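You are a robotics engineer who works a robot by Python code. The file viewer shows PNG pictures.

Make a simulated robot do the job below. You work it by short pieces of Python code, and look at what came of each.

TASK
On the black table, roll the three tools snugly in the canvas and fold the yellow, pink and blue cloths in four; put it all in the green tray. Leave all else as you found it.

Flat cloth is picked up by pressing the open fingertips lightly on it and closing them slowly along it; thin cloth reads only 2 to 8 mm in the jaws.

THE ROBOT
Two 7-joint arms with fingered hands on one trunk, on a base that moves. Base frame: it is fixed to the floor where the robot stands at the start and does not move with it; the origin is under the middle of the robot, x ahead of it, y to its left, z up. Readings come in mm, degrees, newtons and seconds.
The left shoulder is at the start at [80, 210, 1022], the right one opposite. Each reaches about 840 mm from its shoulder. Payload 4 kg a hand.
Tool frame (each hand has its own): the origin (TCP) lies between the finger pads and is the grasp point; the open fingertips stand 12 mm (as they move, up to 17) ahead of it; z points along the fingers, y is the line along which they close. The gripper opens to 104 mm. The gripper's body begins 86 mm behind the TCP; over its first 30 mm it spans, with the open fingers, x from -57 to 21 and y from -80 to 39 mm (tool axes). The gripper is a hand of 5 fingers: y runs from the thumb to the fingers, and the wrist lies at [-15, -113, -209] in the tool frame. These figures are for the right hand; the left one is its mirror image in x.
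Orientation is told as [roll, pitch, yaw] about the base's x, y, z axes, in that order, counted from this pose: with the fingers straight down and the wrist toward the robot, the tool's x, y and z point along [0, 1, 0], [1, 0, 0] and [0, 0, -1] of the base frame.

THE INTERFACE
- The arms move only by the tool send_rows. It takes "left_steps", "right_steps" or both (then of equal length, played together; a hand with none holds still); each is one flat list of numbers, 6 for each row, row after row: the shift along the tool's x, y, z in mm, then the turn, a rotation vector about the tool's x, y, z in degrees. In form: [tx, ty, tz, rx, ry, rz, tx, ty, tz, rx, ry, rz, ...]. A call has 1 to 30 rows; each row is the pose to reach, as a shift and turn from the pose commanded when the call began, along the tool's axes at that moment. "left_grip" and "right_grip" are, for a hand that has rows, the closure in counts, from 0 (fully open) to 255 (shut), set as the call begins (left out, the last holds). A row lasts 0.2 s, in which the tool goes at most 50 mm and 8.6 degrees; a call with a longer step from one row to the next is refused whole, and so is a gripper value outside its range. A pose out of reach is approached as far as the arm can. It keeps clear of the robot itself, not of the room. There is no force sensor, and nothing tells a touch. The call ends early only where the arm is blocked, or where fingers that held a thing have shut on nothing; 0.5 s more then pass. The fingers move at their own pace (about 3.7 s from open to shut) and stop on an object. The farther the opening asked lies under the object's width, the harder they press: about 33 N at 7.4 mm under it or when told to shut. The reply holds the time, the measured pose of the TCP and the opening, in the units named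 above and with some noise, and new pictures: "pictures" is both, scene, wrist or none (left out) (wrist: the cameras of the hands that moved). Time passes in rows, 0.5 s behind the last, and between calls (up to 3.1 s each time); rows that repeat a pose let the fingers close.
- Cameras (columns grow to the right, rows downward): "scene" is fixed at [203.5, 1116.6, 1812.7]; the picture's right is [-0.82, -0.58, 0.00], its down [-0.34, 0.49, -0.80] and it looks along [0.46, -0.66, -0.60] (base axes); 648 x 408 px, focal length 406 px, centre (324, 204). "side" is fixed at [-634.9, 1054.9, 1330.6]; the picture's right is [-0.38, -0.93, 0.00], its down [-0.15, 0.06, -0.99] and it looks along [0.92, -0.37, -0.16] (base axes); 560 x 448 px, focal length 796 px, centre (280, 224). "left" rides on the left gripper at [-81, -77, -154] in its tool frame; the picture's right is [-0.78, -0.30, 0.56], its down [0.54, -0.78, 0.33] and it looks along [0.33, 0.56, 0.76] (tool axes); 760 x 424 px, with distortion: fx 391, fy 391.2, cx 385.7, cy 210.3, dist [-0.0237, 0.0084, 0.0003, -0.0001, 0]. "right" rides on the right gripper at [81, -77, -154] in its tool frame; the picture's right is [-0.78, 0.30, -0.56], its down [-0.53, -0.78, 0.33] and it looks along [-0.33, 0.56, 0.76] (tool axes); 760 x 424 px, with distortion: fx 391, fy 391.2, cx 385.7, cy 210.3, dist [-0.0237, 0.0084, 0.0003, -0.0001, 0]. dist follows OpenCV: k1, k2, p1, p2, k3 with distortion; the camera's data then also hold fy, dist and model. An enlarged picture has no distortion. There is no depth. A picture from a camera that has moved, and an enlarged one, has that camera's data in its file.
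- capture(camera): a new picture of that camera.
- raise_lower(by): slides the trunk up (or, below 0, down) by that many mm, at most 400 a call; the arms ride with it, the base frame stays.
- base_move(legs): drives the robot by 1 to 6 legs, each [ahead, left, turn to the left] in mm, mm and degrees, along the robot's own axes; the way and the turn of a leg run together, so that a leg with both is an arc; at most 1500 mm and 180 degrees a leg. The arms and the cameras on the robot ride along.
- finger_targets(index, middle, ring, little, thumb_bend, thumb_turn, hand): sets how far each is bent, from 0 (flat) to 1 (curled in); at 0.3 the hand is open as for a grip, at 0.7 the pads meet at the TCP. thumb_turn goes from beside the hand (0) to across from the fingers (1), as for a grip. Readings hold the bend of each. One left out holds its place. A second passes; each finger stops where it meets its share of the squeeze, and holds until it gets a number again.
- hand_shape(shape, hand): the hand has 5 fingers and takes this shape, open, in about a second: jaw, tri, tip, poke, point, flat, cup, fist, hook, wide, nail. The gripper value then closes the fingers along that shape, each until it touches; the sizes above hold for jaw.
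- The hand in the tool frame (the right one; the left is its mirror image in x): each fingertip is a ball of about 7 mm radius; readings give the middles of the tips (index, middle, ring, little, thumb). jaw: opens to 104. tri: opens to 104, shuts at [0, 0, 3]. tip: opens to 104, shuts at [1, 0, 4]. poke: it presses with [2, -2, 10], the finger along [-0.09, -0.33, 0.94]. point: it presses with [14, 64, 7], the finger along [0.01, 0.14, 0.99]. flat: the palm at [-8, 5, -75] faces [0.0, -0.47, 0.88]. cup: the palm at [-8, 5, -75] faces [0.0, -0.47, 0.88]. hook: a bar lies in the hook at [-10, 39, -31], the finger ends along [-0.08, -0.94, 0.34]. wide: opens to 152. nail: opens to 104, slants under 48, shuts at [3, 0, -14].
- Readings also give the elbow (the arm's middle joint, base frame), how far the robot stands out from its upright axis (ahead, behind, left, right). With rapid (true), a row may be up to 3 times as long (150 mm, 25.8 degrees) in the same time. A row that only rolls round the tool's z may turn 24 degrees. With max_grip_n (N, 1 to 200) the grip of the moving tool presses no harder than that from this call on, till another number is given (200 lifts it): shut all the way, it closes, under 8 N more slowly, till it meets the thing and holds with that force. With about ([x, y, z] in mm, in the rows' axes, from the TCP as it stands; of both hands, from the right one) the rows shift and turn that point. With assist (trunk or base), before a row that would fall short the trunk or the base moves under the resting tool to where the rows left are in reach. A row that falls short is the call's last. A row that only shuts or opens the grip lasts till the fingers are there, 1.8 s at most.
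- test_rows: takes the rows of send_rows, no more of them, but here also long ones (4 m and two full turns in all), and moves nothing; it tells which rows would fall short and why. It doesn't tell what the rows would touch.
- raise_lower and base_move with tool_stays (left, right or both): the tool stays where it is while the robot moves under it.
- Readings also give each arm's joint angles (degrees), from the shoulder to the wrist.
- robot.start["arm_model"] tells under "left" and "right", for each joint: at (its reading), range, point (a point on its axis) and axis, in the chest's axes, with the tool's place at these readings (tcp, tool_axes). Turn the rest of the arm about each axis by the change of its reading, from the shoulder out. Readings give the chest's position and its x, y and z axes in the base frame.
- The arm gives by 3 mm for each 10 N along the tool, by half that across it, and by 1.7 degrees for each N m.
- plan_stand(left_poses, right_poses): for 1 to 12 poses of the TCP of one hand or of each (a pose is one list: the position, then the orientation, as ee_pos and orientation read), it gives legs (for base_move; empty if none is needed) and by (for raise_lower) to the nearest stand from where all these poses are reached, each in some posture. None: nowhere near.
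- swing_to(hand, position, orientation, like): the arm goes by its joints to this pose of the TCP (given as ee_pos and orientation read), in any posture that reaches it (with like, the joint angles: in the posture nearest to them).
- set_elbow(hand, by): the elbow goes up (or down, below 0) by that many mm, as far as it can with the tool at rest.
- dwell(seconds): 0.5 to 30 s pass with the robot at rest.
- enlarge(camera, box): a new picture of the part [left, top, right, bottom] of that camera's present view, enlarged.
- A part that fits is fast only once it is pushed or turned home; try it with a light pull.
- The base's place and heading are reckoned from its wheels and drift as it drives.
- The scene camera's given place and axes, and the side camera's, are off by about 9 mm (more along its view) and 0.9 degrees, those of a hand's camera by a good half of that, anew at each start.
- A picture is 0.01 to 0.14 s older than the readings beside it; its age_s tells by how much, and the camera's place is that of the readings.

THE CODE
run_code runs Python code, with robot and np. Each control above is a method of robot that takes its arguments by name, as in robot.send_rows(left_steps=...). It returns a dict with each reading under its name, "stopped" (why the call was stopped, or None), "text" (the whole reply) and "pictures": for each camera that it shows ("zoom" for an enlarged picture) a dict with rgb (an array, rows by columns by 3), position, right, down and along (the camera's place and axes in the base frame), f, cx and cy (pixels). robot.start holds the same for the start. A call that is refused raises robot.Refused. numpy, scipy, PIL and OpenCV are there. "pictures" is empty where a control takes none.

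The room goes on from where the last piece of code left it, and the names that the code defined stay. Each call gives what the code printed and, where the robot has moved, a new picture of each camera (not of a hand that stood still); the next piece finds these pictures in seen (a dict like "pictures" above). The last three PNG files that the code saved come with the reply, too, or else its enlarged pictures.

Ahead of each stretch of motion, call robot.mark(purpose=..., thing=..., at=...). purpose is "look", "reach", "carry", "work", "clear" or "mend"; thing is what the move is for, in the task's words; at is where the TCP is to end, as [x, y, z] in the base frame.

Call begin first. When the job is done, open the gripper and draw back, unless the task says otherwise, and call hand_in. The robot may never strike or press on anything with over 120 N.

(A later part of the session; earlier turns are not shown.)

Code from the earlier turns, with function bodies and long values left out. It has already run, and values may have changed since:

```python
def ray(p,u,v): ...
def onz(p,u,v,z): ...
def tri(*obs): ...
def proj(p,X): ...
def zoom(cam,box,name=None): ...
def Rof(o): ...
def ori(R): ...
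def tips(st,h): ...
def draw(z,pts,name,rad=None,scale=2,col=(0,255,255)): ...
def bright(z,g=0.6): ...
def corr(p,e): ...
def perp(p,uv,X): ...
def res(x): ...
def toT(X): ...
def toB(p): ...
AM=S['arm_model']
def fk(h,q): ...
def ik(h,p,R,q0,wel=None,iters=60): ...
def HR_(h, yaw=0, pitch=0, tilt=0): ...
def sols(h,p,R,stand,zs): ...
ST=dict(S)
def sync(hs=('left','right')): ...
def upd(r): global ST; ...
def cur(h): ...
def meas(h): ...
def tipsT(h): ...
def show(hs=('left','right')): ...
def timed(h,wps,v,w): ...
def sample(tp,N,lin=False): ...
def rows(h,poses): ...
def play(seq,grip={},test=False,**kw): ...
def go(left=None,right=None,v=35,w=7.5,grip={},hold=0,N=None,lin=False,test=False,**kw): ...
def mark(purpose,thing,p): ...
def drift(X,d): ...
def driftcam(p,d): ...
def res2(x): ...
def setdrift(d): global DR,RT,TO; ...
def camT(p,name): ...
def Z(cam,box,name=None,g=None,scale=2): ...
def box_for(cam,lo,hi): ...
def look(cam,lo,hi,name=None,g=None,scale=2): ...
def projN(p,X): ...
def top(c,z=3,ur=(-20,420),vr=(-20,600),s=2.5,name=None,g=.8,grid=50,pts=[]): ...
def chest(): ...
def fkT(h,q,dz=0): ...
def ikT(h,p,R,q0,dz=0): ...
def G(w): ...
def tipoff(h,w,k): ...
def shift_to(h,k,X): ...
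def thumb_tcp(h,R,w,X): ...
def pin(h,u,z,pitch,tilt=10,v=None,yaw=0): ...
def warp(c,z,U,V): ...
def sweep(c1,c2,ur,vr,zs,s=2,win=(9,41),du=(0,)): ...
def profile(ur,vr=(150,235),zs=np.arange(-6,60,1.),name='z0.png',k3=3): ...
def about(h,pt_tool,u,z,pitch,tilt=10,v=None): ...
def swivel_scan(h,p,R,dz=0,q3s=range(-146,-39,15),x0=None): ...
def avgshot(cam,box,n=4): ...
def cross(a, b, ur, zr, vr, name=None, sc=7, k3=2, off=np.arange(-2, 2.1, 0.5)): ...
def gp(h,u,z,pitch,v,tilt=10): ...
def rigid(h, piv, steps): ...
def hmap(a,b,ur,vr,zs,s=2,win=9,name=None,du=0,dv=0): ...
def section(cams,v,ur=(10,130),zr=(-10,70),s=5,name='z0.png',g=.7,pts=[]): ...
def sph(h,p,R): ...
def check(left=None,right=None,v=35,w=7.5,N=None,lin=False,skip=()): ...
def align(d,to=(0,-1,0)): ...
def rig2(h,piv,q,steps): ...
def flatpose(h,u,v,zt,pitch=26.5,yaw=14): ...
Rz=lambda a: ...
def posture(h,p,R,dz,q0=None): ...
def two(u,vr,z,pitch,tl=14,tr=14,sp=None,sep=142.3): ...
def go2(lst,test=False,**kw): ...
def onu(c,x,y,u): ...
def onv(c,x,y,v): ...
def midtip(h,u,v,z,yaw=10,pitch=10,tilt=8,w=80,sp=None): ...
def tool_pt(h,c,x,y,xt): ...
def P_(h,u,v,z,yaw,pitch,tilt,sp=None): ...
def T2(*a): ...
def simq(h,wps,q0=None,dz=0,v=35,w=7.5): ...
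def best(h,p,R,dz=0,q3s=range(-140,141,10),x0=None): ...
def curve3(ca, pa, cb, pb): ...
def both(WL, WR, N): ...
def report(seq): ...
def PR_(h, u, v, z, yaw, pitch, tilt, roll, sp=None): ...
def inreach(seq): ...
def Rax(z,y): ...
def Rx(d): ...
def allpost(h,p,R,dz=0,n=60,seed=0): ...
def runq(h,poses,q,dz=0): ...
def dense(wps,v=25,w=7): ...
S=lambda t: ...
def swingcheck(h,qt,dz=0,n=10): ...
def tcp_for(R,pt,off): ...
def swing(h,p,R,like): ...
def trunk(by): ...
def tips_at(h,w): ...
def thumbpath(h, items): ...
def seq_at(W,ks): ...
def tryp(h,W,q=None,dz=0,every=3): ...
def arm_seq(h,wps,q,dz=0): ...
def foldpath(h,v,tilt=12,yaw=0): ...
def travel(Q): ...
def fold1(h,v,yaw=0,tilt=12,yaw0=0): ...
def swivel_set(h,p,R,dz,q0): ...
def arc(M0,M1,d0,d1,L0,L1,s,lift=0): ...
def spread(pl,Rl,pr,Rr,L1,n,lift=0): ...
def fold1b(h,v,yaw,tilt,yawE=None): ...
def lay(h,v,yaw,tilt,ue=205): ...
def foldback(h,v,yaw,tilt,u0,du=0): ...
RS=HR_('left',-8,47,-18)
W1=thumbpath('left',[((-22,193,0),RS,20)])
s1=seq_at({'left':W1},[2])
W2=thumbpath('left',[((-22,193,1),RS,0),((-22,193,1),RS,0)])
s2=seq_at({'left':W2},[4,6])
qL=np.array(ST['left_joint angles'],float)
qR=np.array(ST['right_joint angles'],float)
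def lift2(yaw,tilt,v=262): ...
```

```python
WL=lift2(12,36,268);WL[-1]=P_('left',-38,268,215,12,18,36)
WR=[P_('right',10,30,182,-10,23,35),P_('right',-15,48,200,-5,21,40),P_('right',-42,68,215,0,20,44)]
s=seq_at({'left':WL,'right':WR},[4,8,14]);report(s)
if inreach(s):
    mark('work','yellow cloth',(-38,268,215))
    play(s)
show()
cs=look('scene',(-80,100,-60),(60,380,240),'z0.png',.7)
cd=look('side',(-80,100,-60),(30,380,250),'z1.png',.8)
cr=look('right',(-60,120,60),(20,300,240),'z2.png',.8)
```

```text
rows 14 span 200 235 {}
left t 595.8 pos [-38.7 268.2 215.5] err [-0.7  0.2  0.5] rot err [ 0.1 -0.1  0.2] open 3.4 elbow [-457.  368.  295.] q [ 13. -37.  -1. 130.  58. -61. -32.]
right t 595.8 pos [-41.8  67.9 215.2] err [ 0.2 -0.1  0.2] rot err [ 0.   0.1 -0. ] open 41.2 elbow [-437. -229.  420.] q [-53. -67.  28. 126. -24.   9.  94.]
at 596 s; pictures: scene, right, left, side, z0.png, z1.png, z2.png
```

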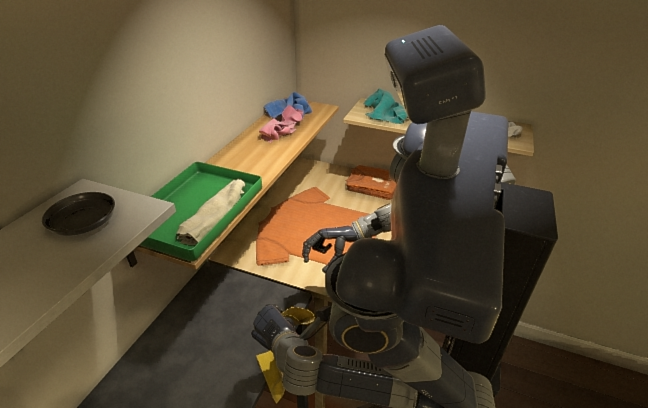

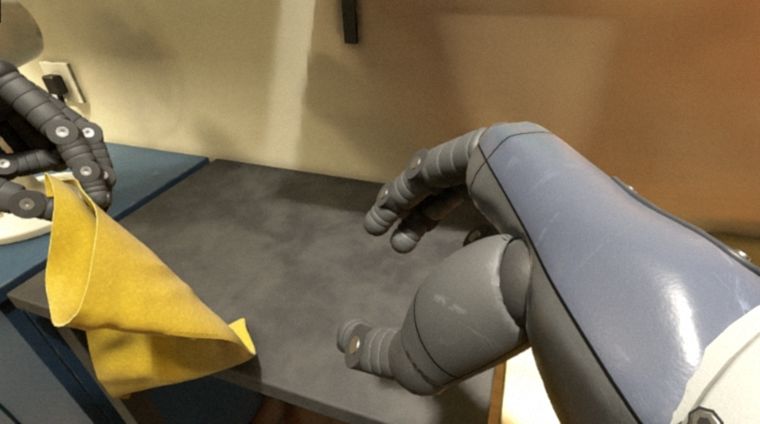

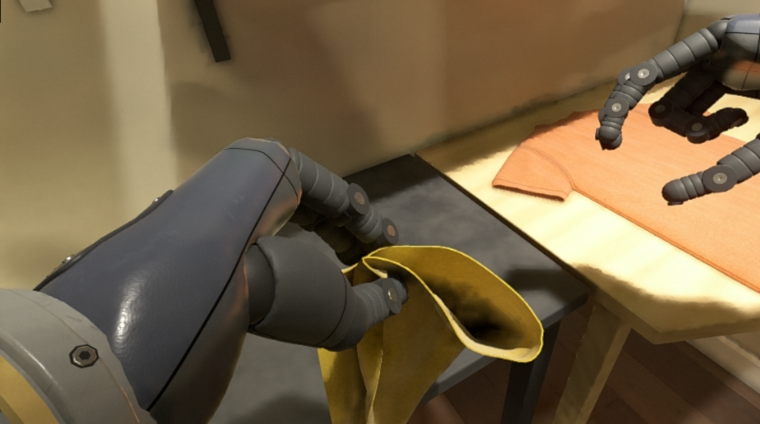

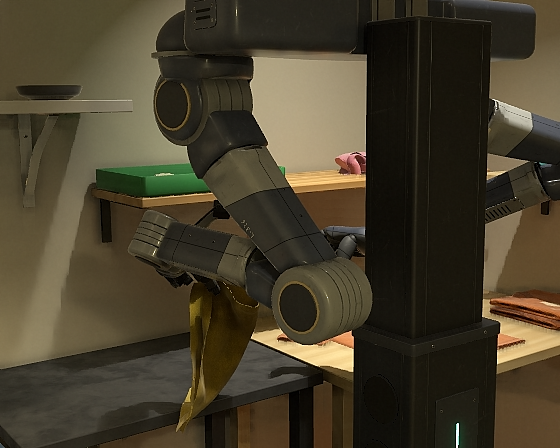

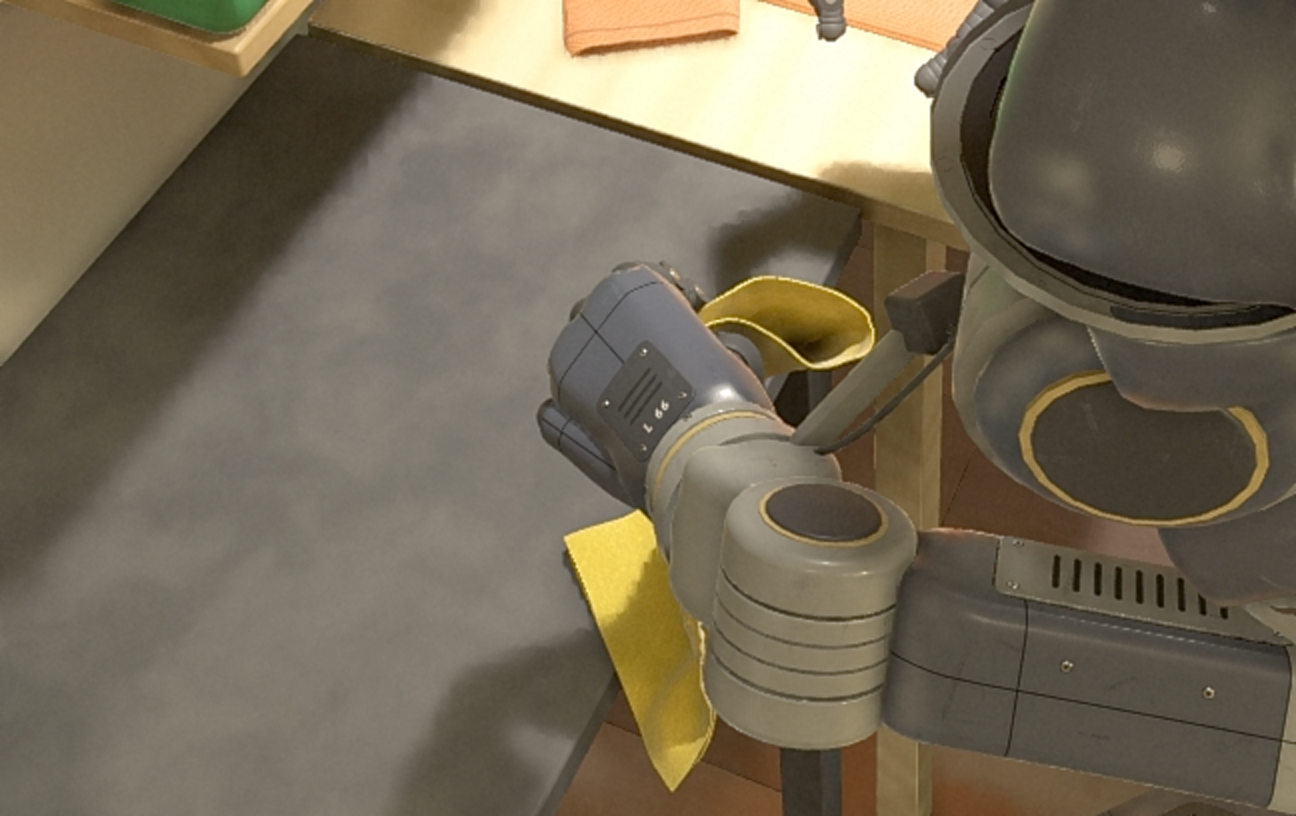

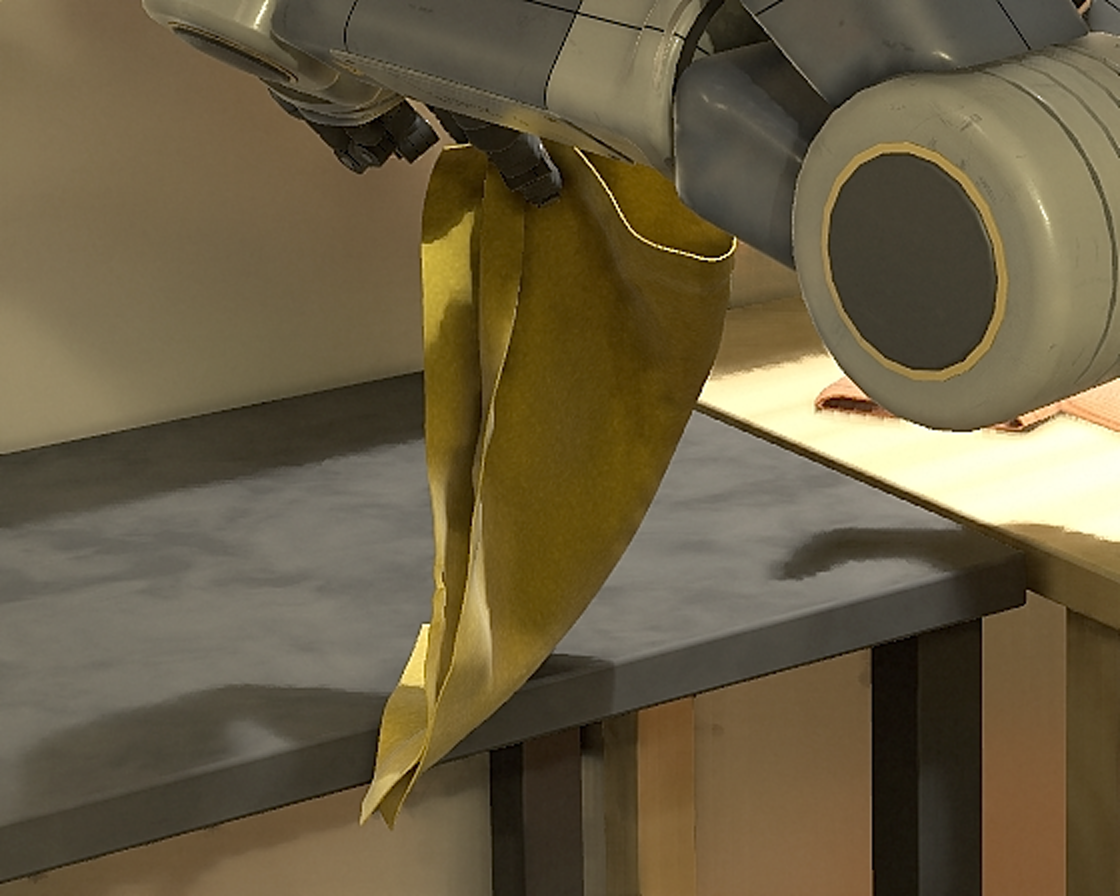

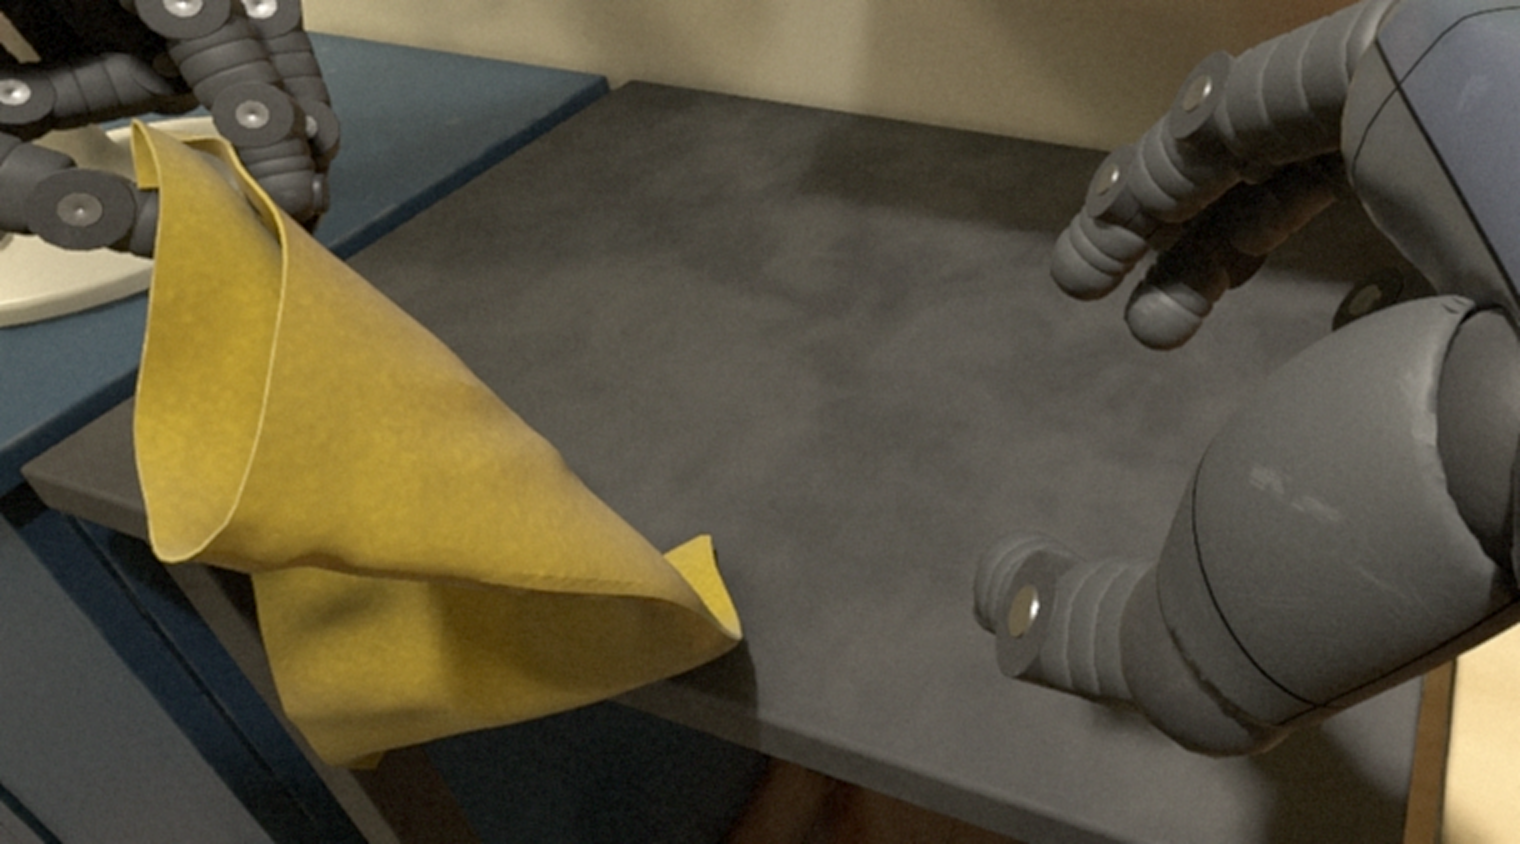

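```python
cl=look('left',(-110,170,150),(0,290,240),'z0.png',.8)
top_pts=[(140,125),(150,260),(135,430),(150,520),(170,558),(215,535),(250,460),(275,350),(280,235),(230,145)]
pl=[(700,320),(730,295),(770,278),(820,285),(860,310),(874,335),(860,358),(820,368),(790,360),(760,335),(730,320),(705,325)]
print(np.array(curve3(cr,top_pts[5:],cs,pl[:7])))
print(np.array(curve3(cr,top_pts[:5],cs,pl[5:])))
print('low corner',T2((cr,708,538),(cs,566,537)),T2((cr,708,538),(cd,425,625)))
print('low free',T2((cs,672,790),(cd,362,822)))
```

```text
[[-95.3 215.3 193.    0.1]
 [-85.2 213.9 202.3   0. ]
 [-70.2 219.  214.8   0.1]
 [-52.2 233.6 226.1   0. ]
 [-35.7 267.1 231.3   1.2]]
[[-43.8 275.3 240.2   0. ]
 [-62.2 259.  221.7   0. ]
 [-83.9 248.9 198.3   0.1]
 [-95.2 233.8 190.6   0. ]
 [-99.3 222.2 190.1   0.8]]
low corner (array([ 51.5, 266.5,  13.8]), [0.5, 0.5]) (array([ 51.9, 266.7,  12. ]), [1.3, 1.3])
low free (array([-50. , 350.2, -15.3]), [0.7, 0.7])
at 596 s; pictures: z0.png
```

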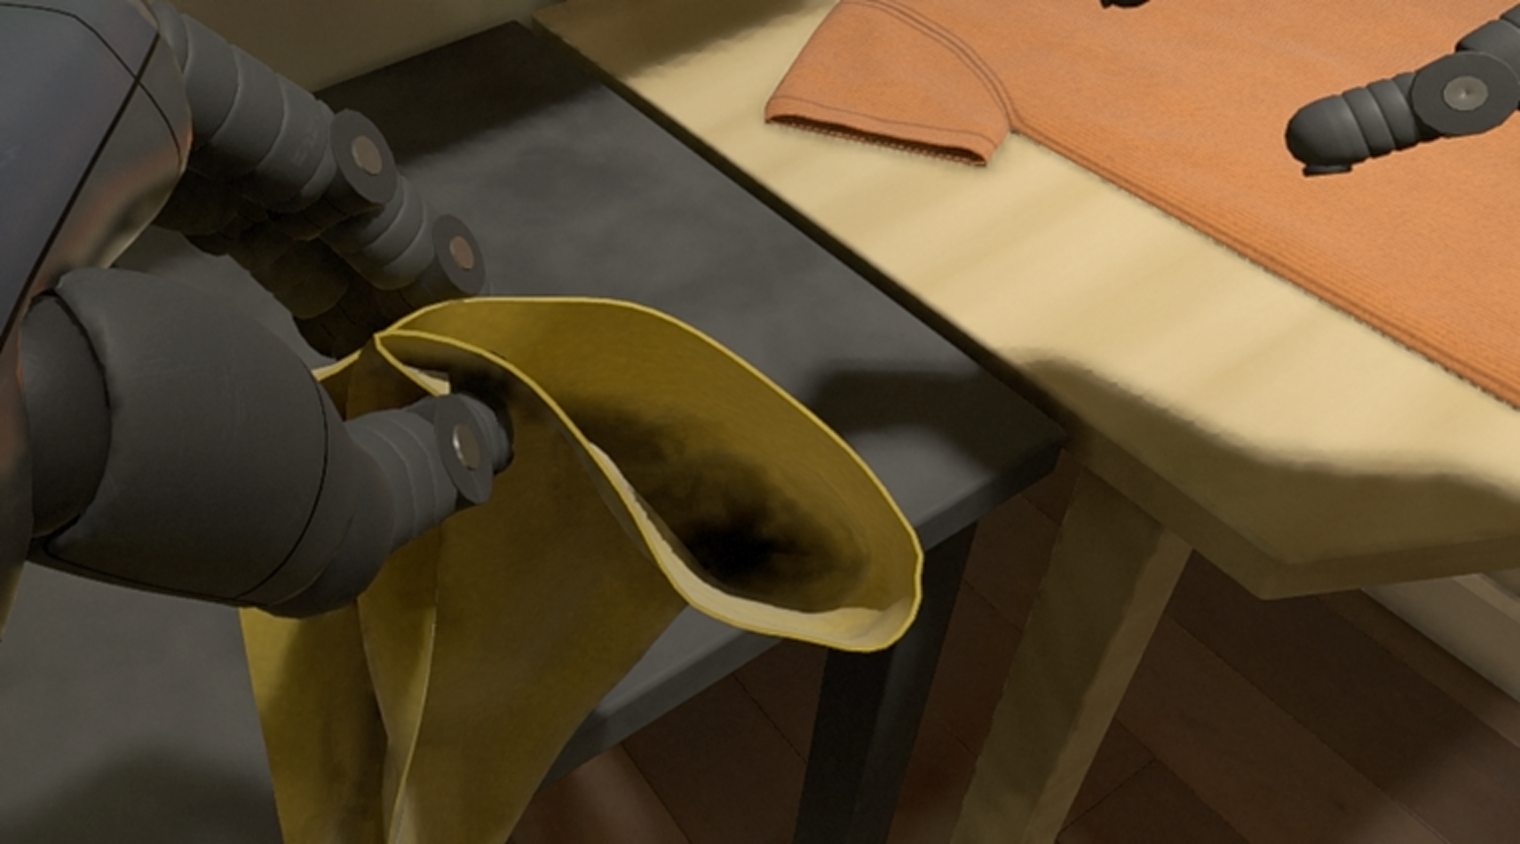

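```python
qL=np.array(ST['left_joint angles'],float);qR=np.array(ST['right_joint angles'],float)
for yaw in (0,-8,-16):
    for tilt in (36,45):
        WL=[P_('left',15,272,298,yaw,18,tilt)]
        print(yaw,tilt,arm_seq('left',[cur('left')]+WL,qL)[:2],inreach(seq_at({'left':WL},[8])))
for (p,o) in (((-10,95,275),(-10,20,44)),((-10,95,275),(-20,20,50)),((-10,95,265),(-10,30,55)),((-10,95,265),(0,30,60)),((-10,180,255),(-10,20,44)),((-10,180,255),(-20,20,55))):
    WR=[P_('right',*p,*o)]
    print(p,o,arm_seq('right',[cur('right')]+WR,qR)[:2],inreach(seq_at({'right':WR},[8])))
```

```text
0 36 ((6, np.float64(0.0), 93, 9), array([ 17., -22., -15., 140.,  31., -65.,   2.])) True
0 45 ((10, np.float64(0.0), 94, 7), array([ 16., -23.,  -7., 136.,  49., -65.,  -4.])) True
-8 36 ((4, np.float64(0.0), 82, 13), array([ 24., -30., -28., 142.,  17., -58.,   6.])) True
-8 45 ((7, np.float64(0.0), 86, 9), array([ 21., -31., -16., 139.,  38., -56.,  -1.])) True
-16 36 ((4, np.float64(0.0), 25, 14), array([ 37., -44., -43., 143.,   4., -49.,   3.])) True
-16 45 ((6, np.float64(0.0), 41, 11), array([ 30., -41., -28., 141.,  27., -47.,  -2.])) True
(-10, 95, 275) (-10, 20, 44) ((2, np.float64(0.5), 352, 54), array([-61., -61.,  28., 139., -30., -20., 103.])) True
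(-10, 95, 275) (-20, 20, 50) ((2, np.float64(0.0), 289, 7), array([-37., -55.,  13., 138., -30., -13.,  91.])) True
(-10, 95, 265) (-10, 30, 55) ((3, np.float64(0.0), 300, 4), array([-40., -55.,  23., 126., -25.,  14.,  88.])) True
(-10, 95, 265) (0, 30, 60) ((2, np.float64(0.0), 356, 5), array([-57., -57.,  36., 118., -19.,  25.,  96.])) True
(-10, 180, 255) (-10, 20, 44) ((3, np.float64(0.0), 308, 8), array([-52., -38.,   7., 133., -36., -33.,  86.])) True
(-10, 180, 255) (-20, 20, 55) ((4, np.float64(0.0), 210, 12), array([-17., -43., -14., 129., -43., -11.,  87.])) True
at 596 s; pictures: scene, side
```

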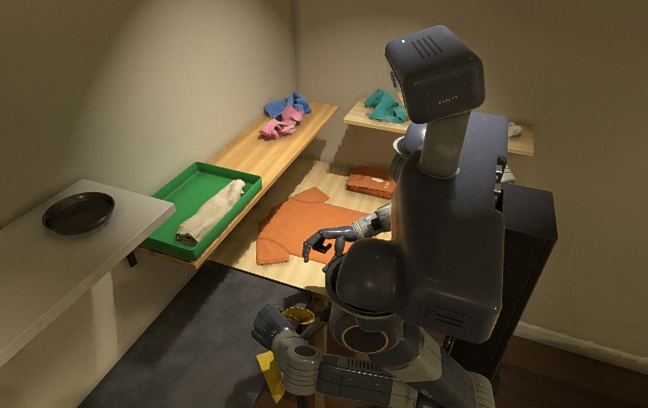

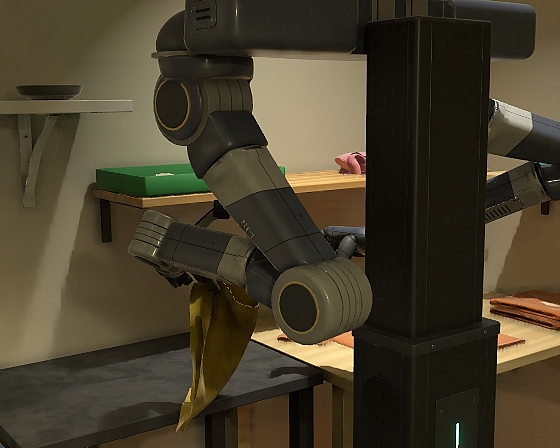

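```python
WL=[P_('left',15,275,292,-5,18,43)];WR=[P_('right',-20,85,262,-10,24,50)]
s=seq_at({'left':WL,'right':WR},[8]);report(s)
if inreach(s):
    mark('work','yellow cloth',(15,275,292));play(s)
show()
cs=look('scene',(-70,150,180),(70,320,320),'z0.png',.7)
cl=look('left',(-60,170,220),(50,300,320),None,.8)
cd=look('side',(-70,100,-20),(70,380,320),'z1.png',.8)
cr=look('right',(-50,170,120),(50,300,320),'z2.png',.8)
```

```text
rows 8 span 196 199 {}
left t 597.9 pos [ 14.6 275.6 292.4] err [-0.4  0.6  0.4] rot err [-0.1 -0.1 -0. ] open 3.4 elbow [-420.  365.  269.] q [ 18. -29. -12. 139.  40. -58.  -2.]
right t 597.9 pos [-19.9  85.5 262. ] err [0.1 0.5 0. ] rot err [-0.1  0.1  0.1] open 41.2 elbow [-461. -191.  392.] q [-44. -61.  24. 132. -24.   4.  91.]
at 599 s; pictures: scene, right, left, side, z0.png, z1.png, z2.png
```

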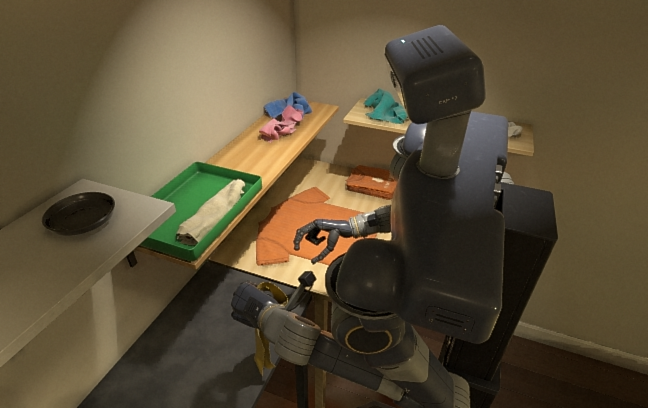

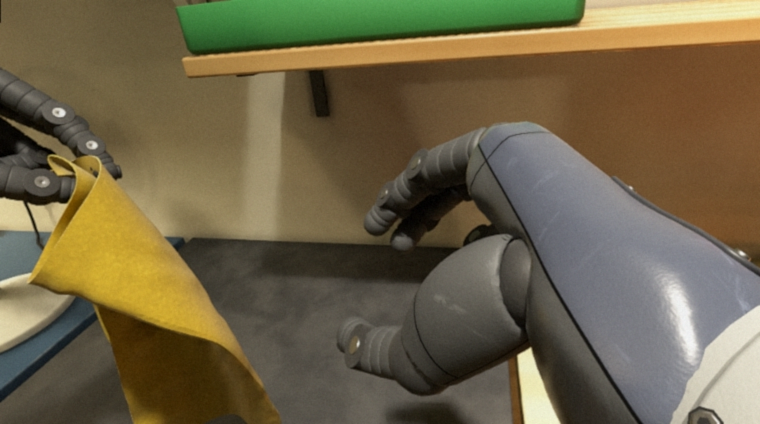

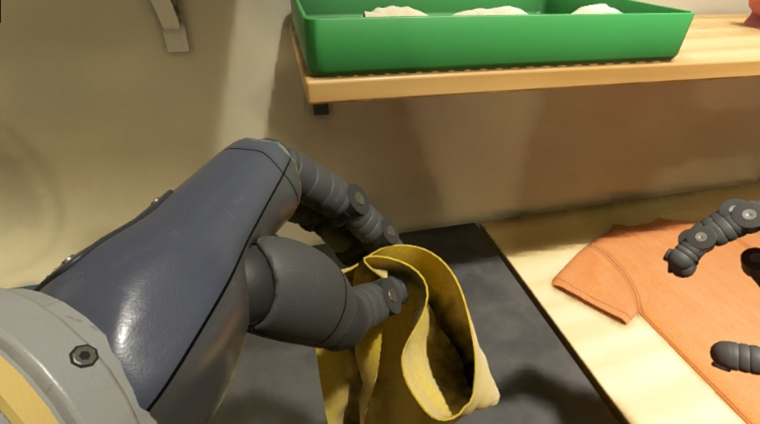

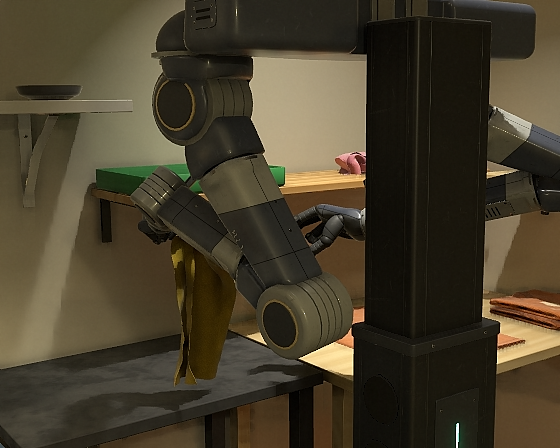

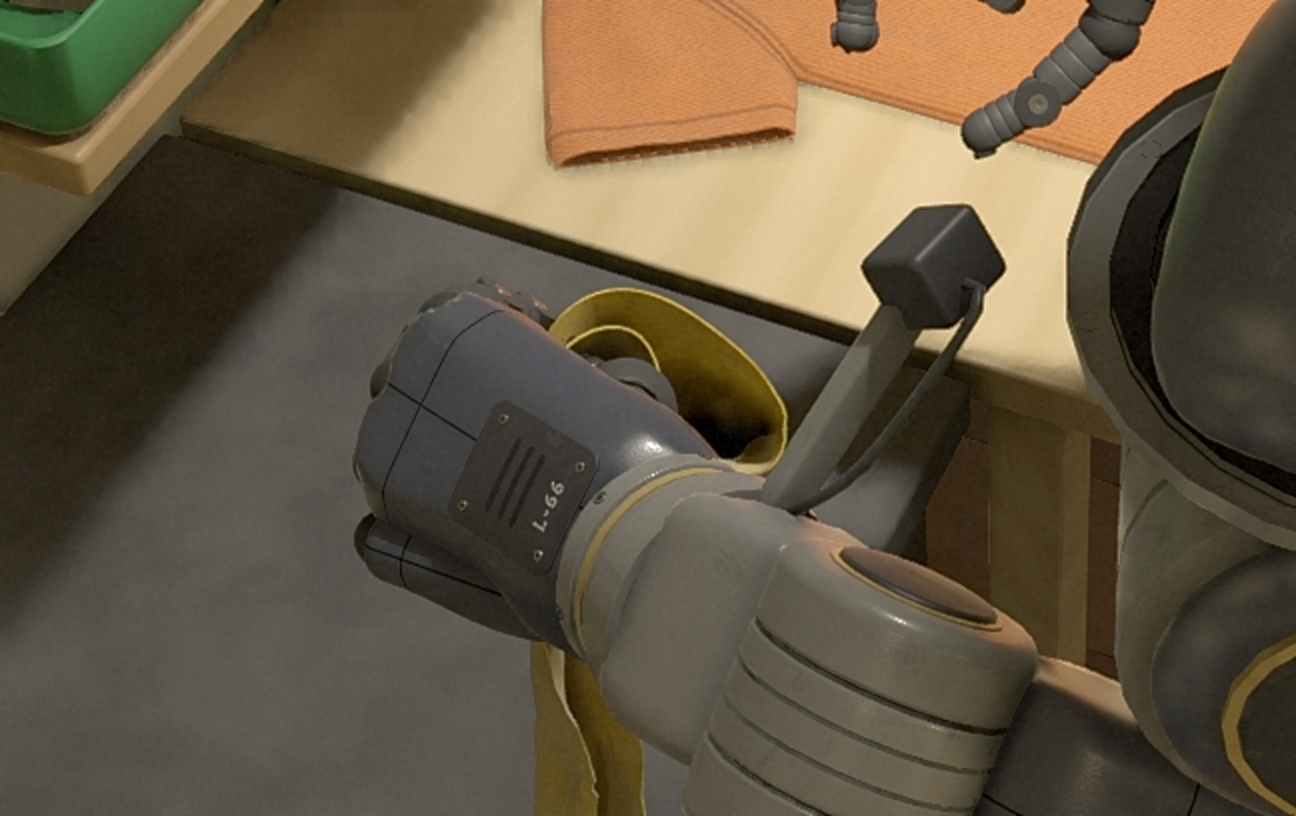

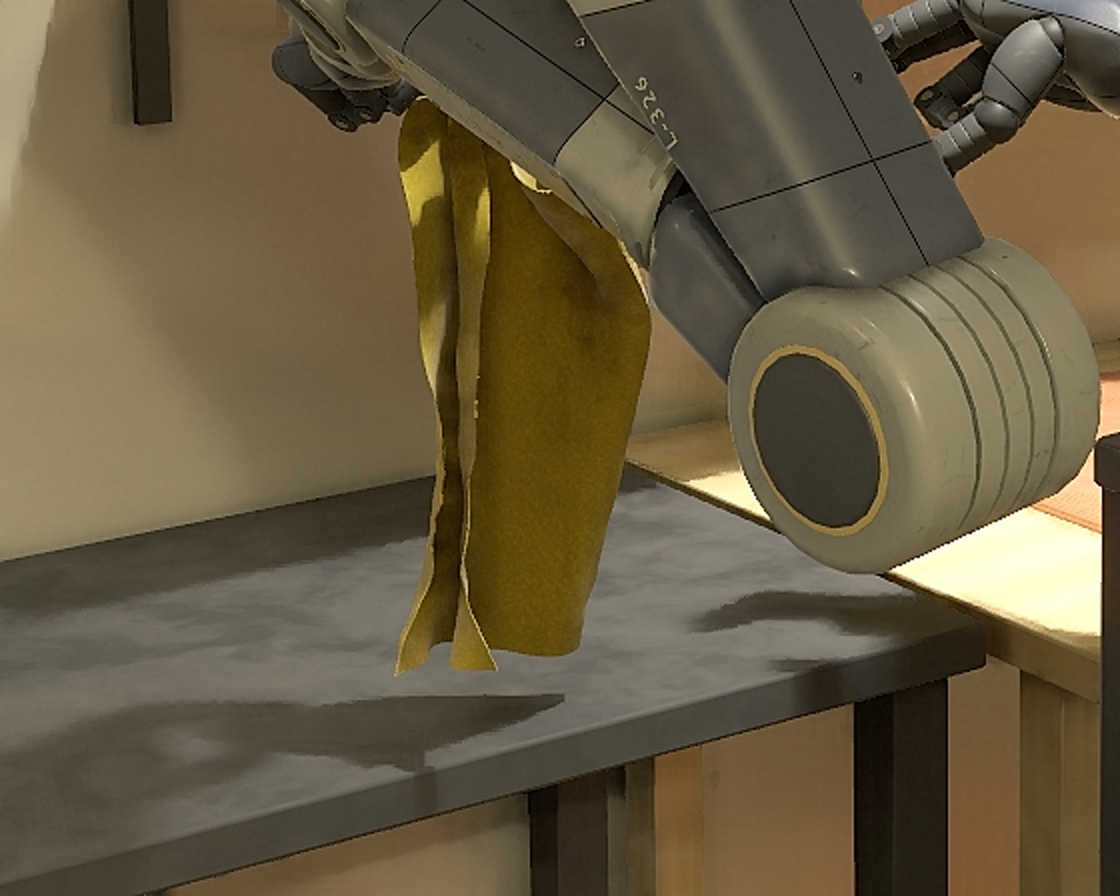

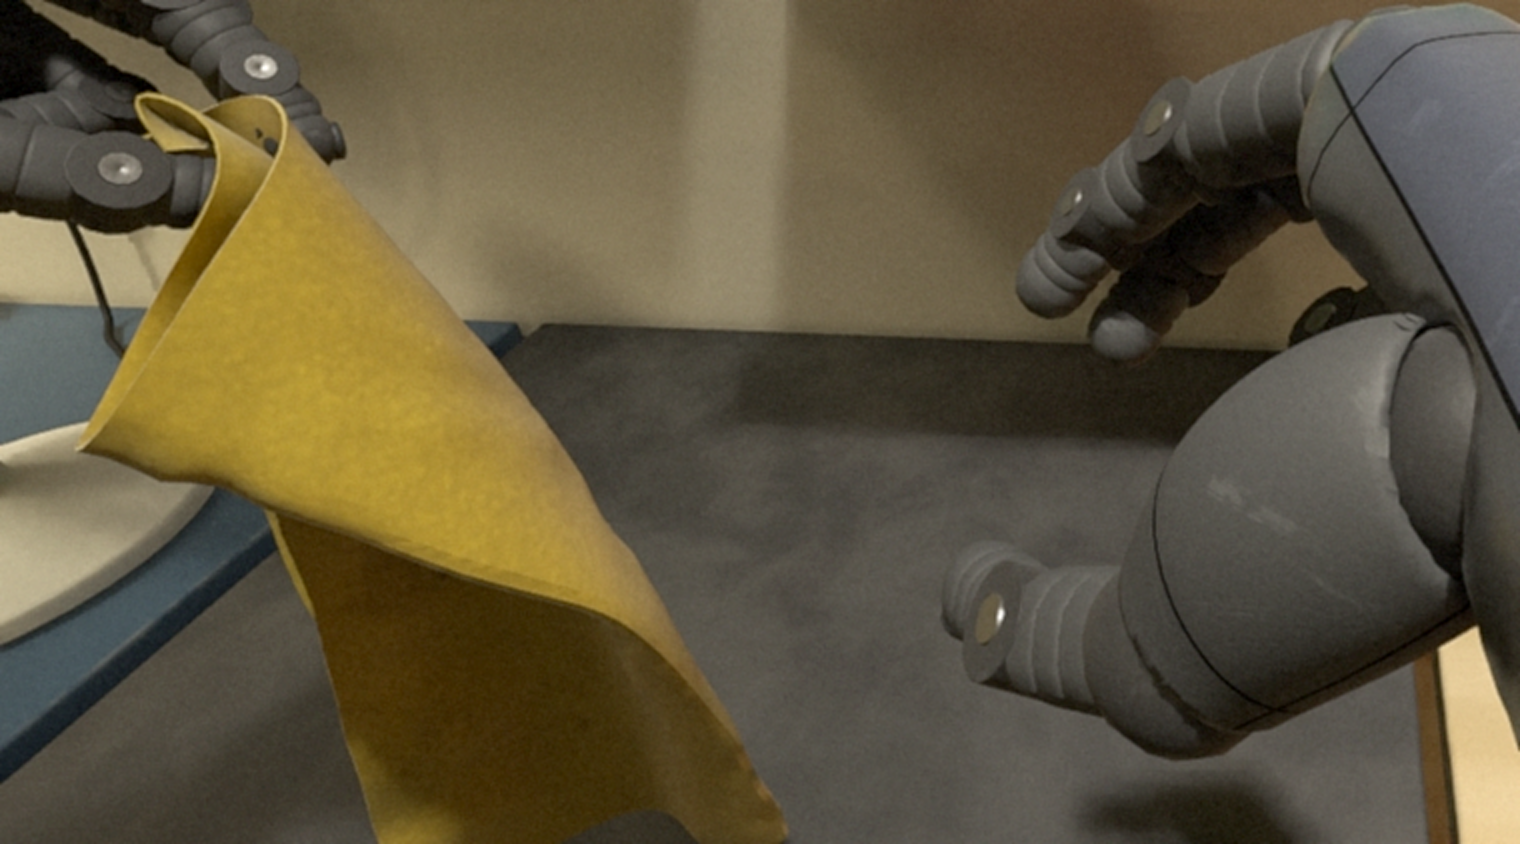

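```python
qL=np.array(ST['left_joint angles'],float);qR=np.array(ST['right_joint angles'],float)
print(T2((cr,80,448),(cs,780,440)))
for (p,o) in (((45,275,280),(0,18,15)),((60,275,280),(0,14,12)),((60,275,280),(0,20,10)),((75,275,280),(5,14,8)),((75,255,280),(5,14,8)),((60,255,280),(10,14,10)),((-50,260,190),(5,18,12)),((-50,260,150),(5,14,12))):
    WL=[P_('left',*p,*o)]
    s=seq_at({'left':WL},[12])
    print(p,o,arm_seq('left',[cur('left')]+WL,qL)[:2],inreach(s));check(left=WL)
```

```text
(array([-49. , 257.7, 271.4]), [2.1, 2.1])
(45, 275, 280) (0, 18, 15) ((7, np.float64(0.0), 116, 13), array([ 12., -10., -35., 137., -10., -72.,  20.])) True
rows 4 {}
(60, 275, 280) (0, 14, 12) ((8, np.float64(0.0), 121, 12), array([  9.,   1., -34., 133., -10., -83.,  25.])) True
rows 5 {}
(60, 275, 280) (0, 20, 10) ((7, np.float64(0.0), 115, 13), array([ 11.,  -6., -39., 134., -18., -73.,  23.])) True
rows 5 {}
(75, 275, 280) (5, 14, 8) ((8, np.float64(0.0), 127, 12), array([  7.,   6., -32., 130.,  -6., -85.,  20.])) True
rows 5 {}
(75, 255, 280) (5, 14, 8) ((8, np.float64(0.0), 127, 14), array([  5.,   8., -35., 129.,  -9., -86.,  25.])) True
rows 5 {}
(60, 255, 280) (10, 14, 10) ((8, np.float64(0.0), 125, 11), array([  7.,   4., -32., 132.,  -2., -83.,  17.])) True
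rows 5 {}
(-50, 260, 190) (5, 18, 12) ((8, np.float64(0.0), 60, 8), array([ 19., -56., -30., 133.,   0., -29., -16.])) True
rows 4 {}
(-50, 260, 150) (5, 14, 12) ((9, np.float64(0.0), 58, 6), array([ 20., -52., -28., 128.,   2., -31., -15.])) True
rows 5 {}
at 600 s; pictures: scene, side
```

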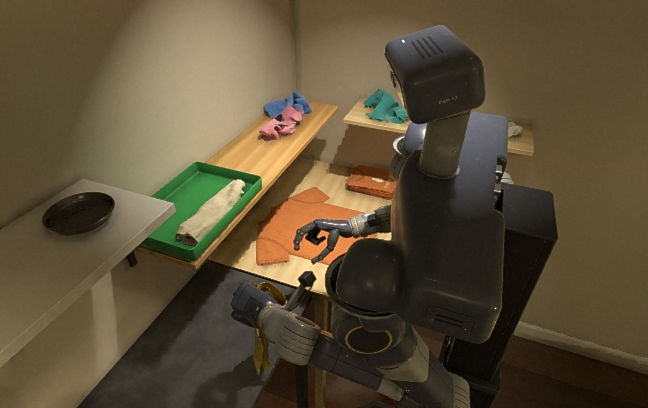

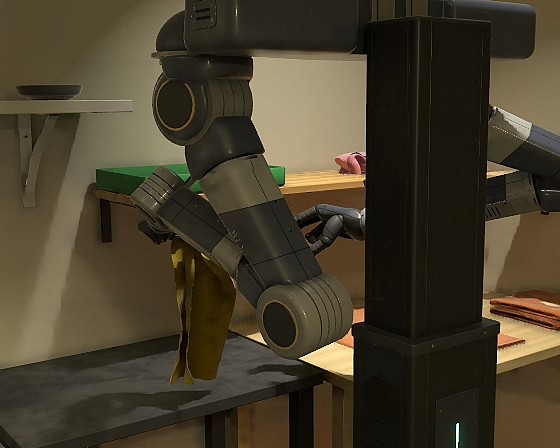

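```python
WL=[P_('left',55,268,286,0,11,8)];WR=[P_('right',10,85,222,-10,22,64)]
s=seq_at({'left':WL,'right':WR},[9]);report(s)
if inreach(s):
    mark('reach','yellow cloth',(10,85,222));play(s)
show()
cs=look('scene',(-30,150,150),(110,320,310),'z0.png',.7)
cl=look('left',(-20,170,170),(90,300,310),'z1.png',.8)
cd=look('side',(-30,100,-20),(110,380,320),None,.8)
cr=look('right',(-10,170,120),(90,300,310),'z2.png',.8)
```

```text
rows 9 span 196 199 {}
left t 602.4 pos [ 55.6 268.2 285.8] err [ 0.6  0.2 -0.2] rot err [-0.  -0.   0.1] open 3.4 elbow [-233.  429.  224.] q [  6.  10. -39. 132. -13. -95.  30.]
right t 602.4 pos [ 10.3  84.9 221.8] err [ 0.3 -0.1 -0.2] rot err [-0.1  0.2  0.2] open 41.2 elbow [-422. -189.  344.] q [-51. -50.  32. 113. -23.  22. 101.]
at 604 s; pictures: scene, right, left, side, z0.png, z1.png, z2.png
```

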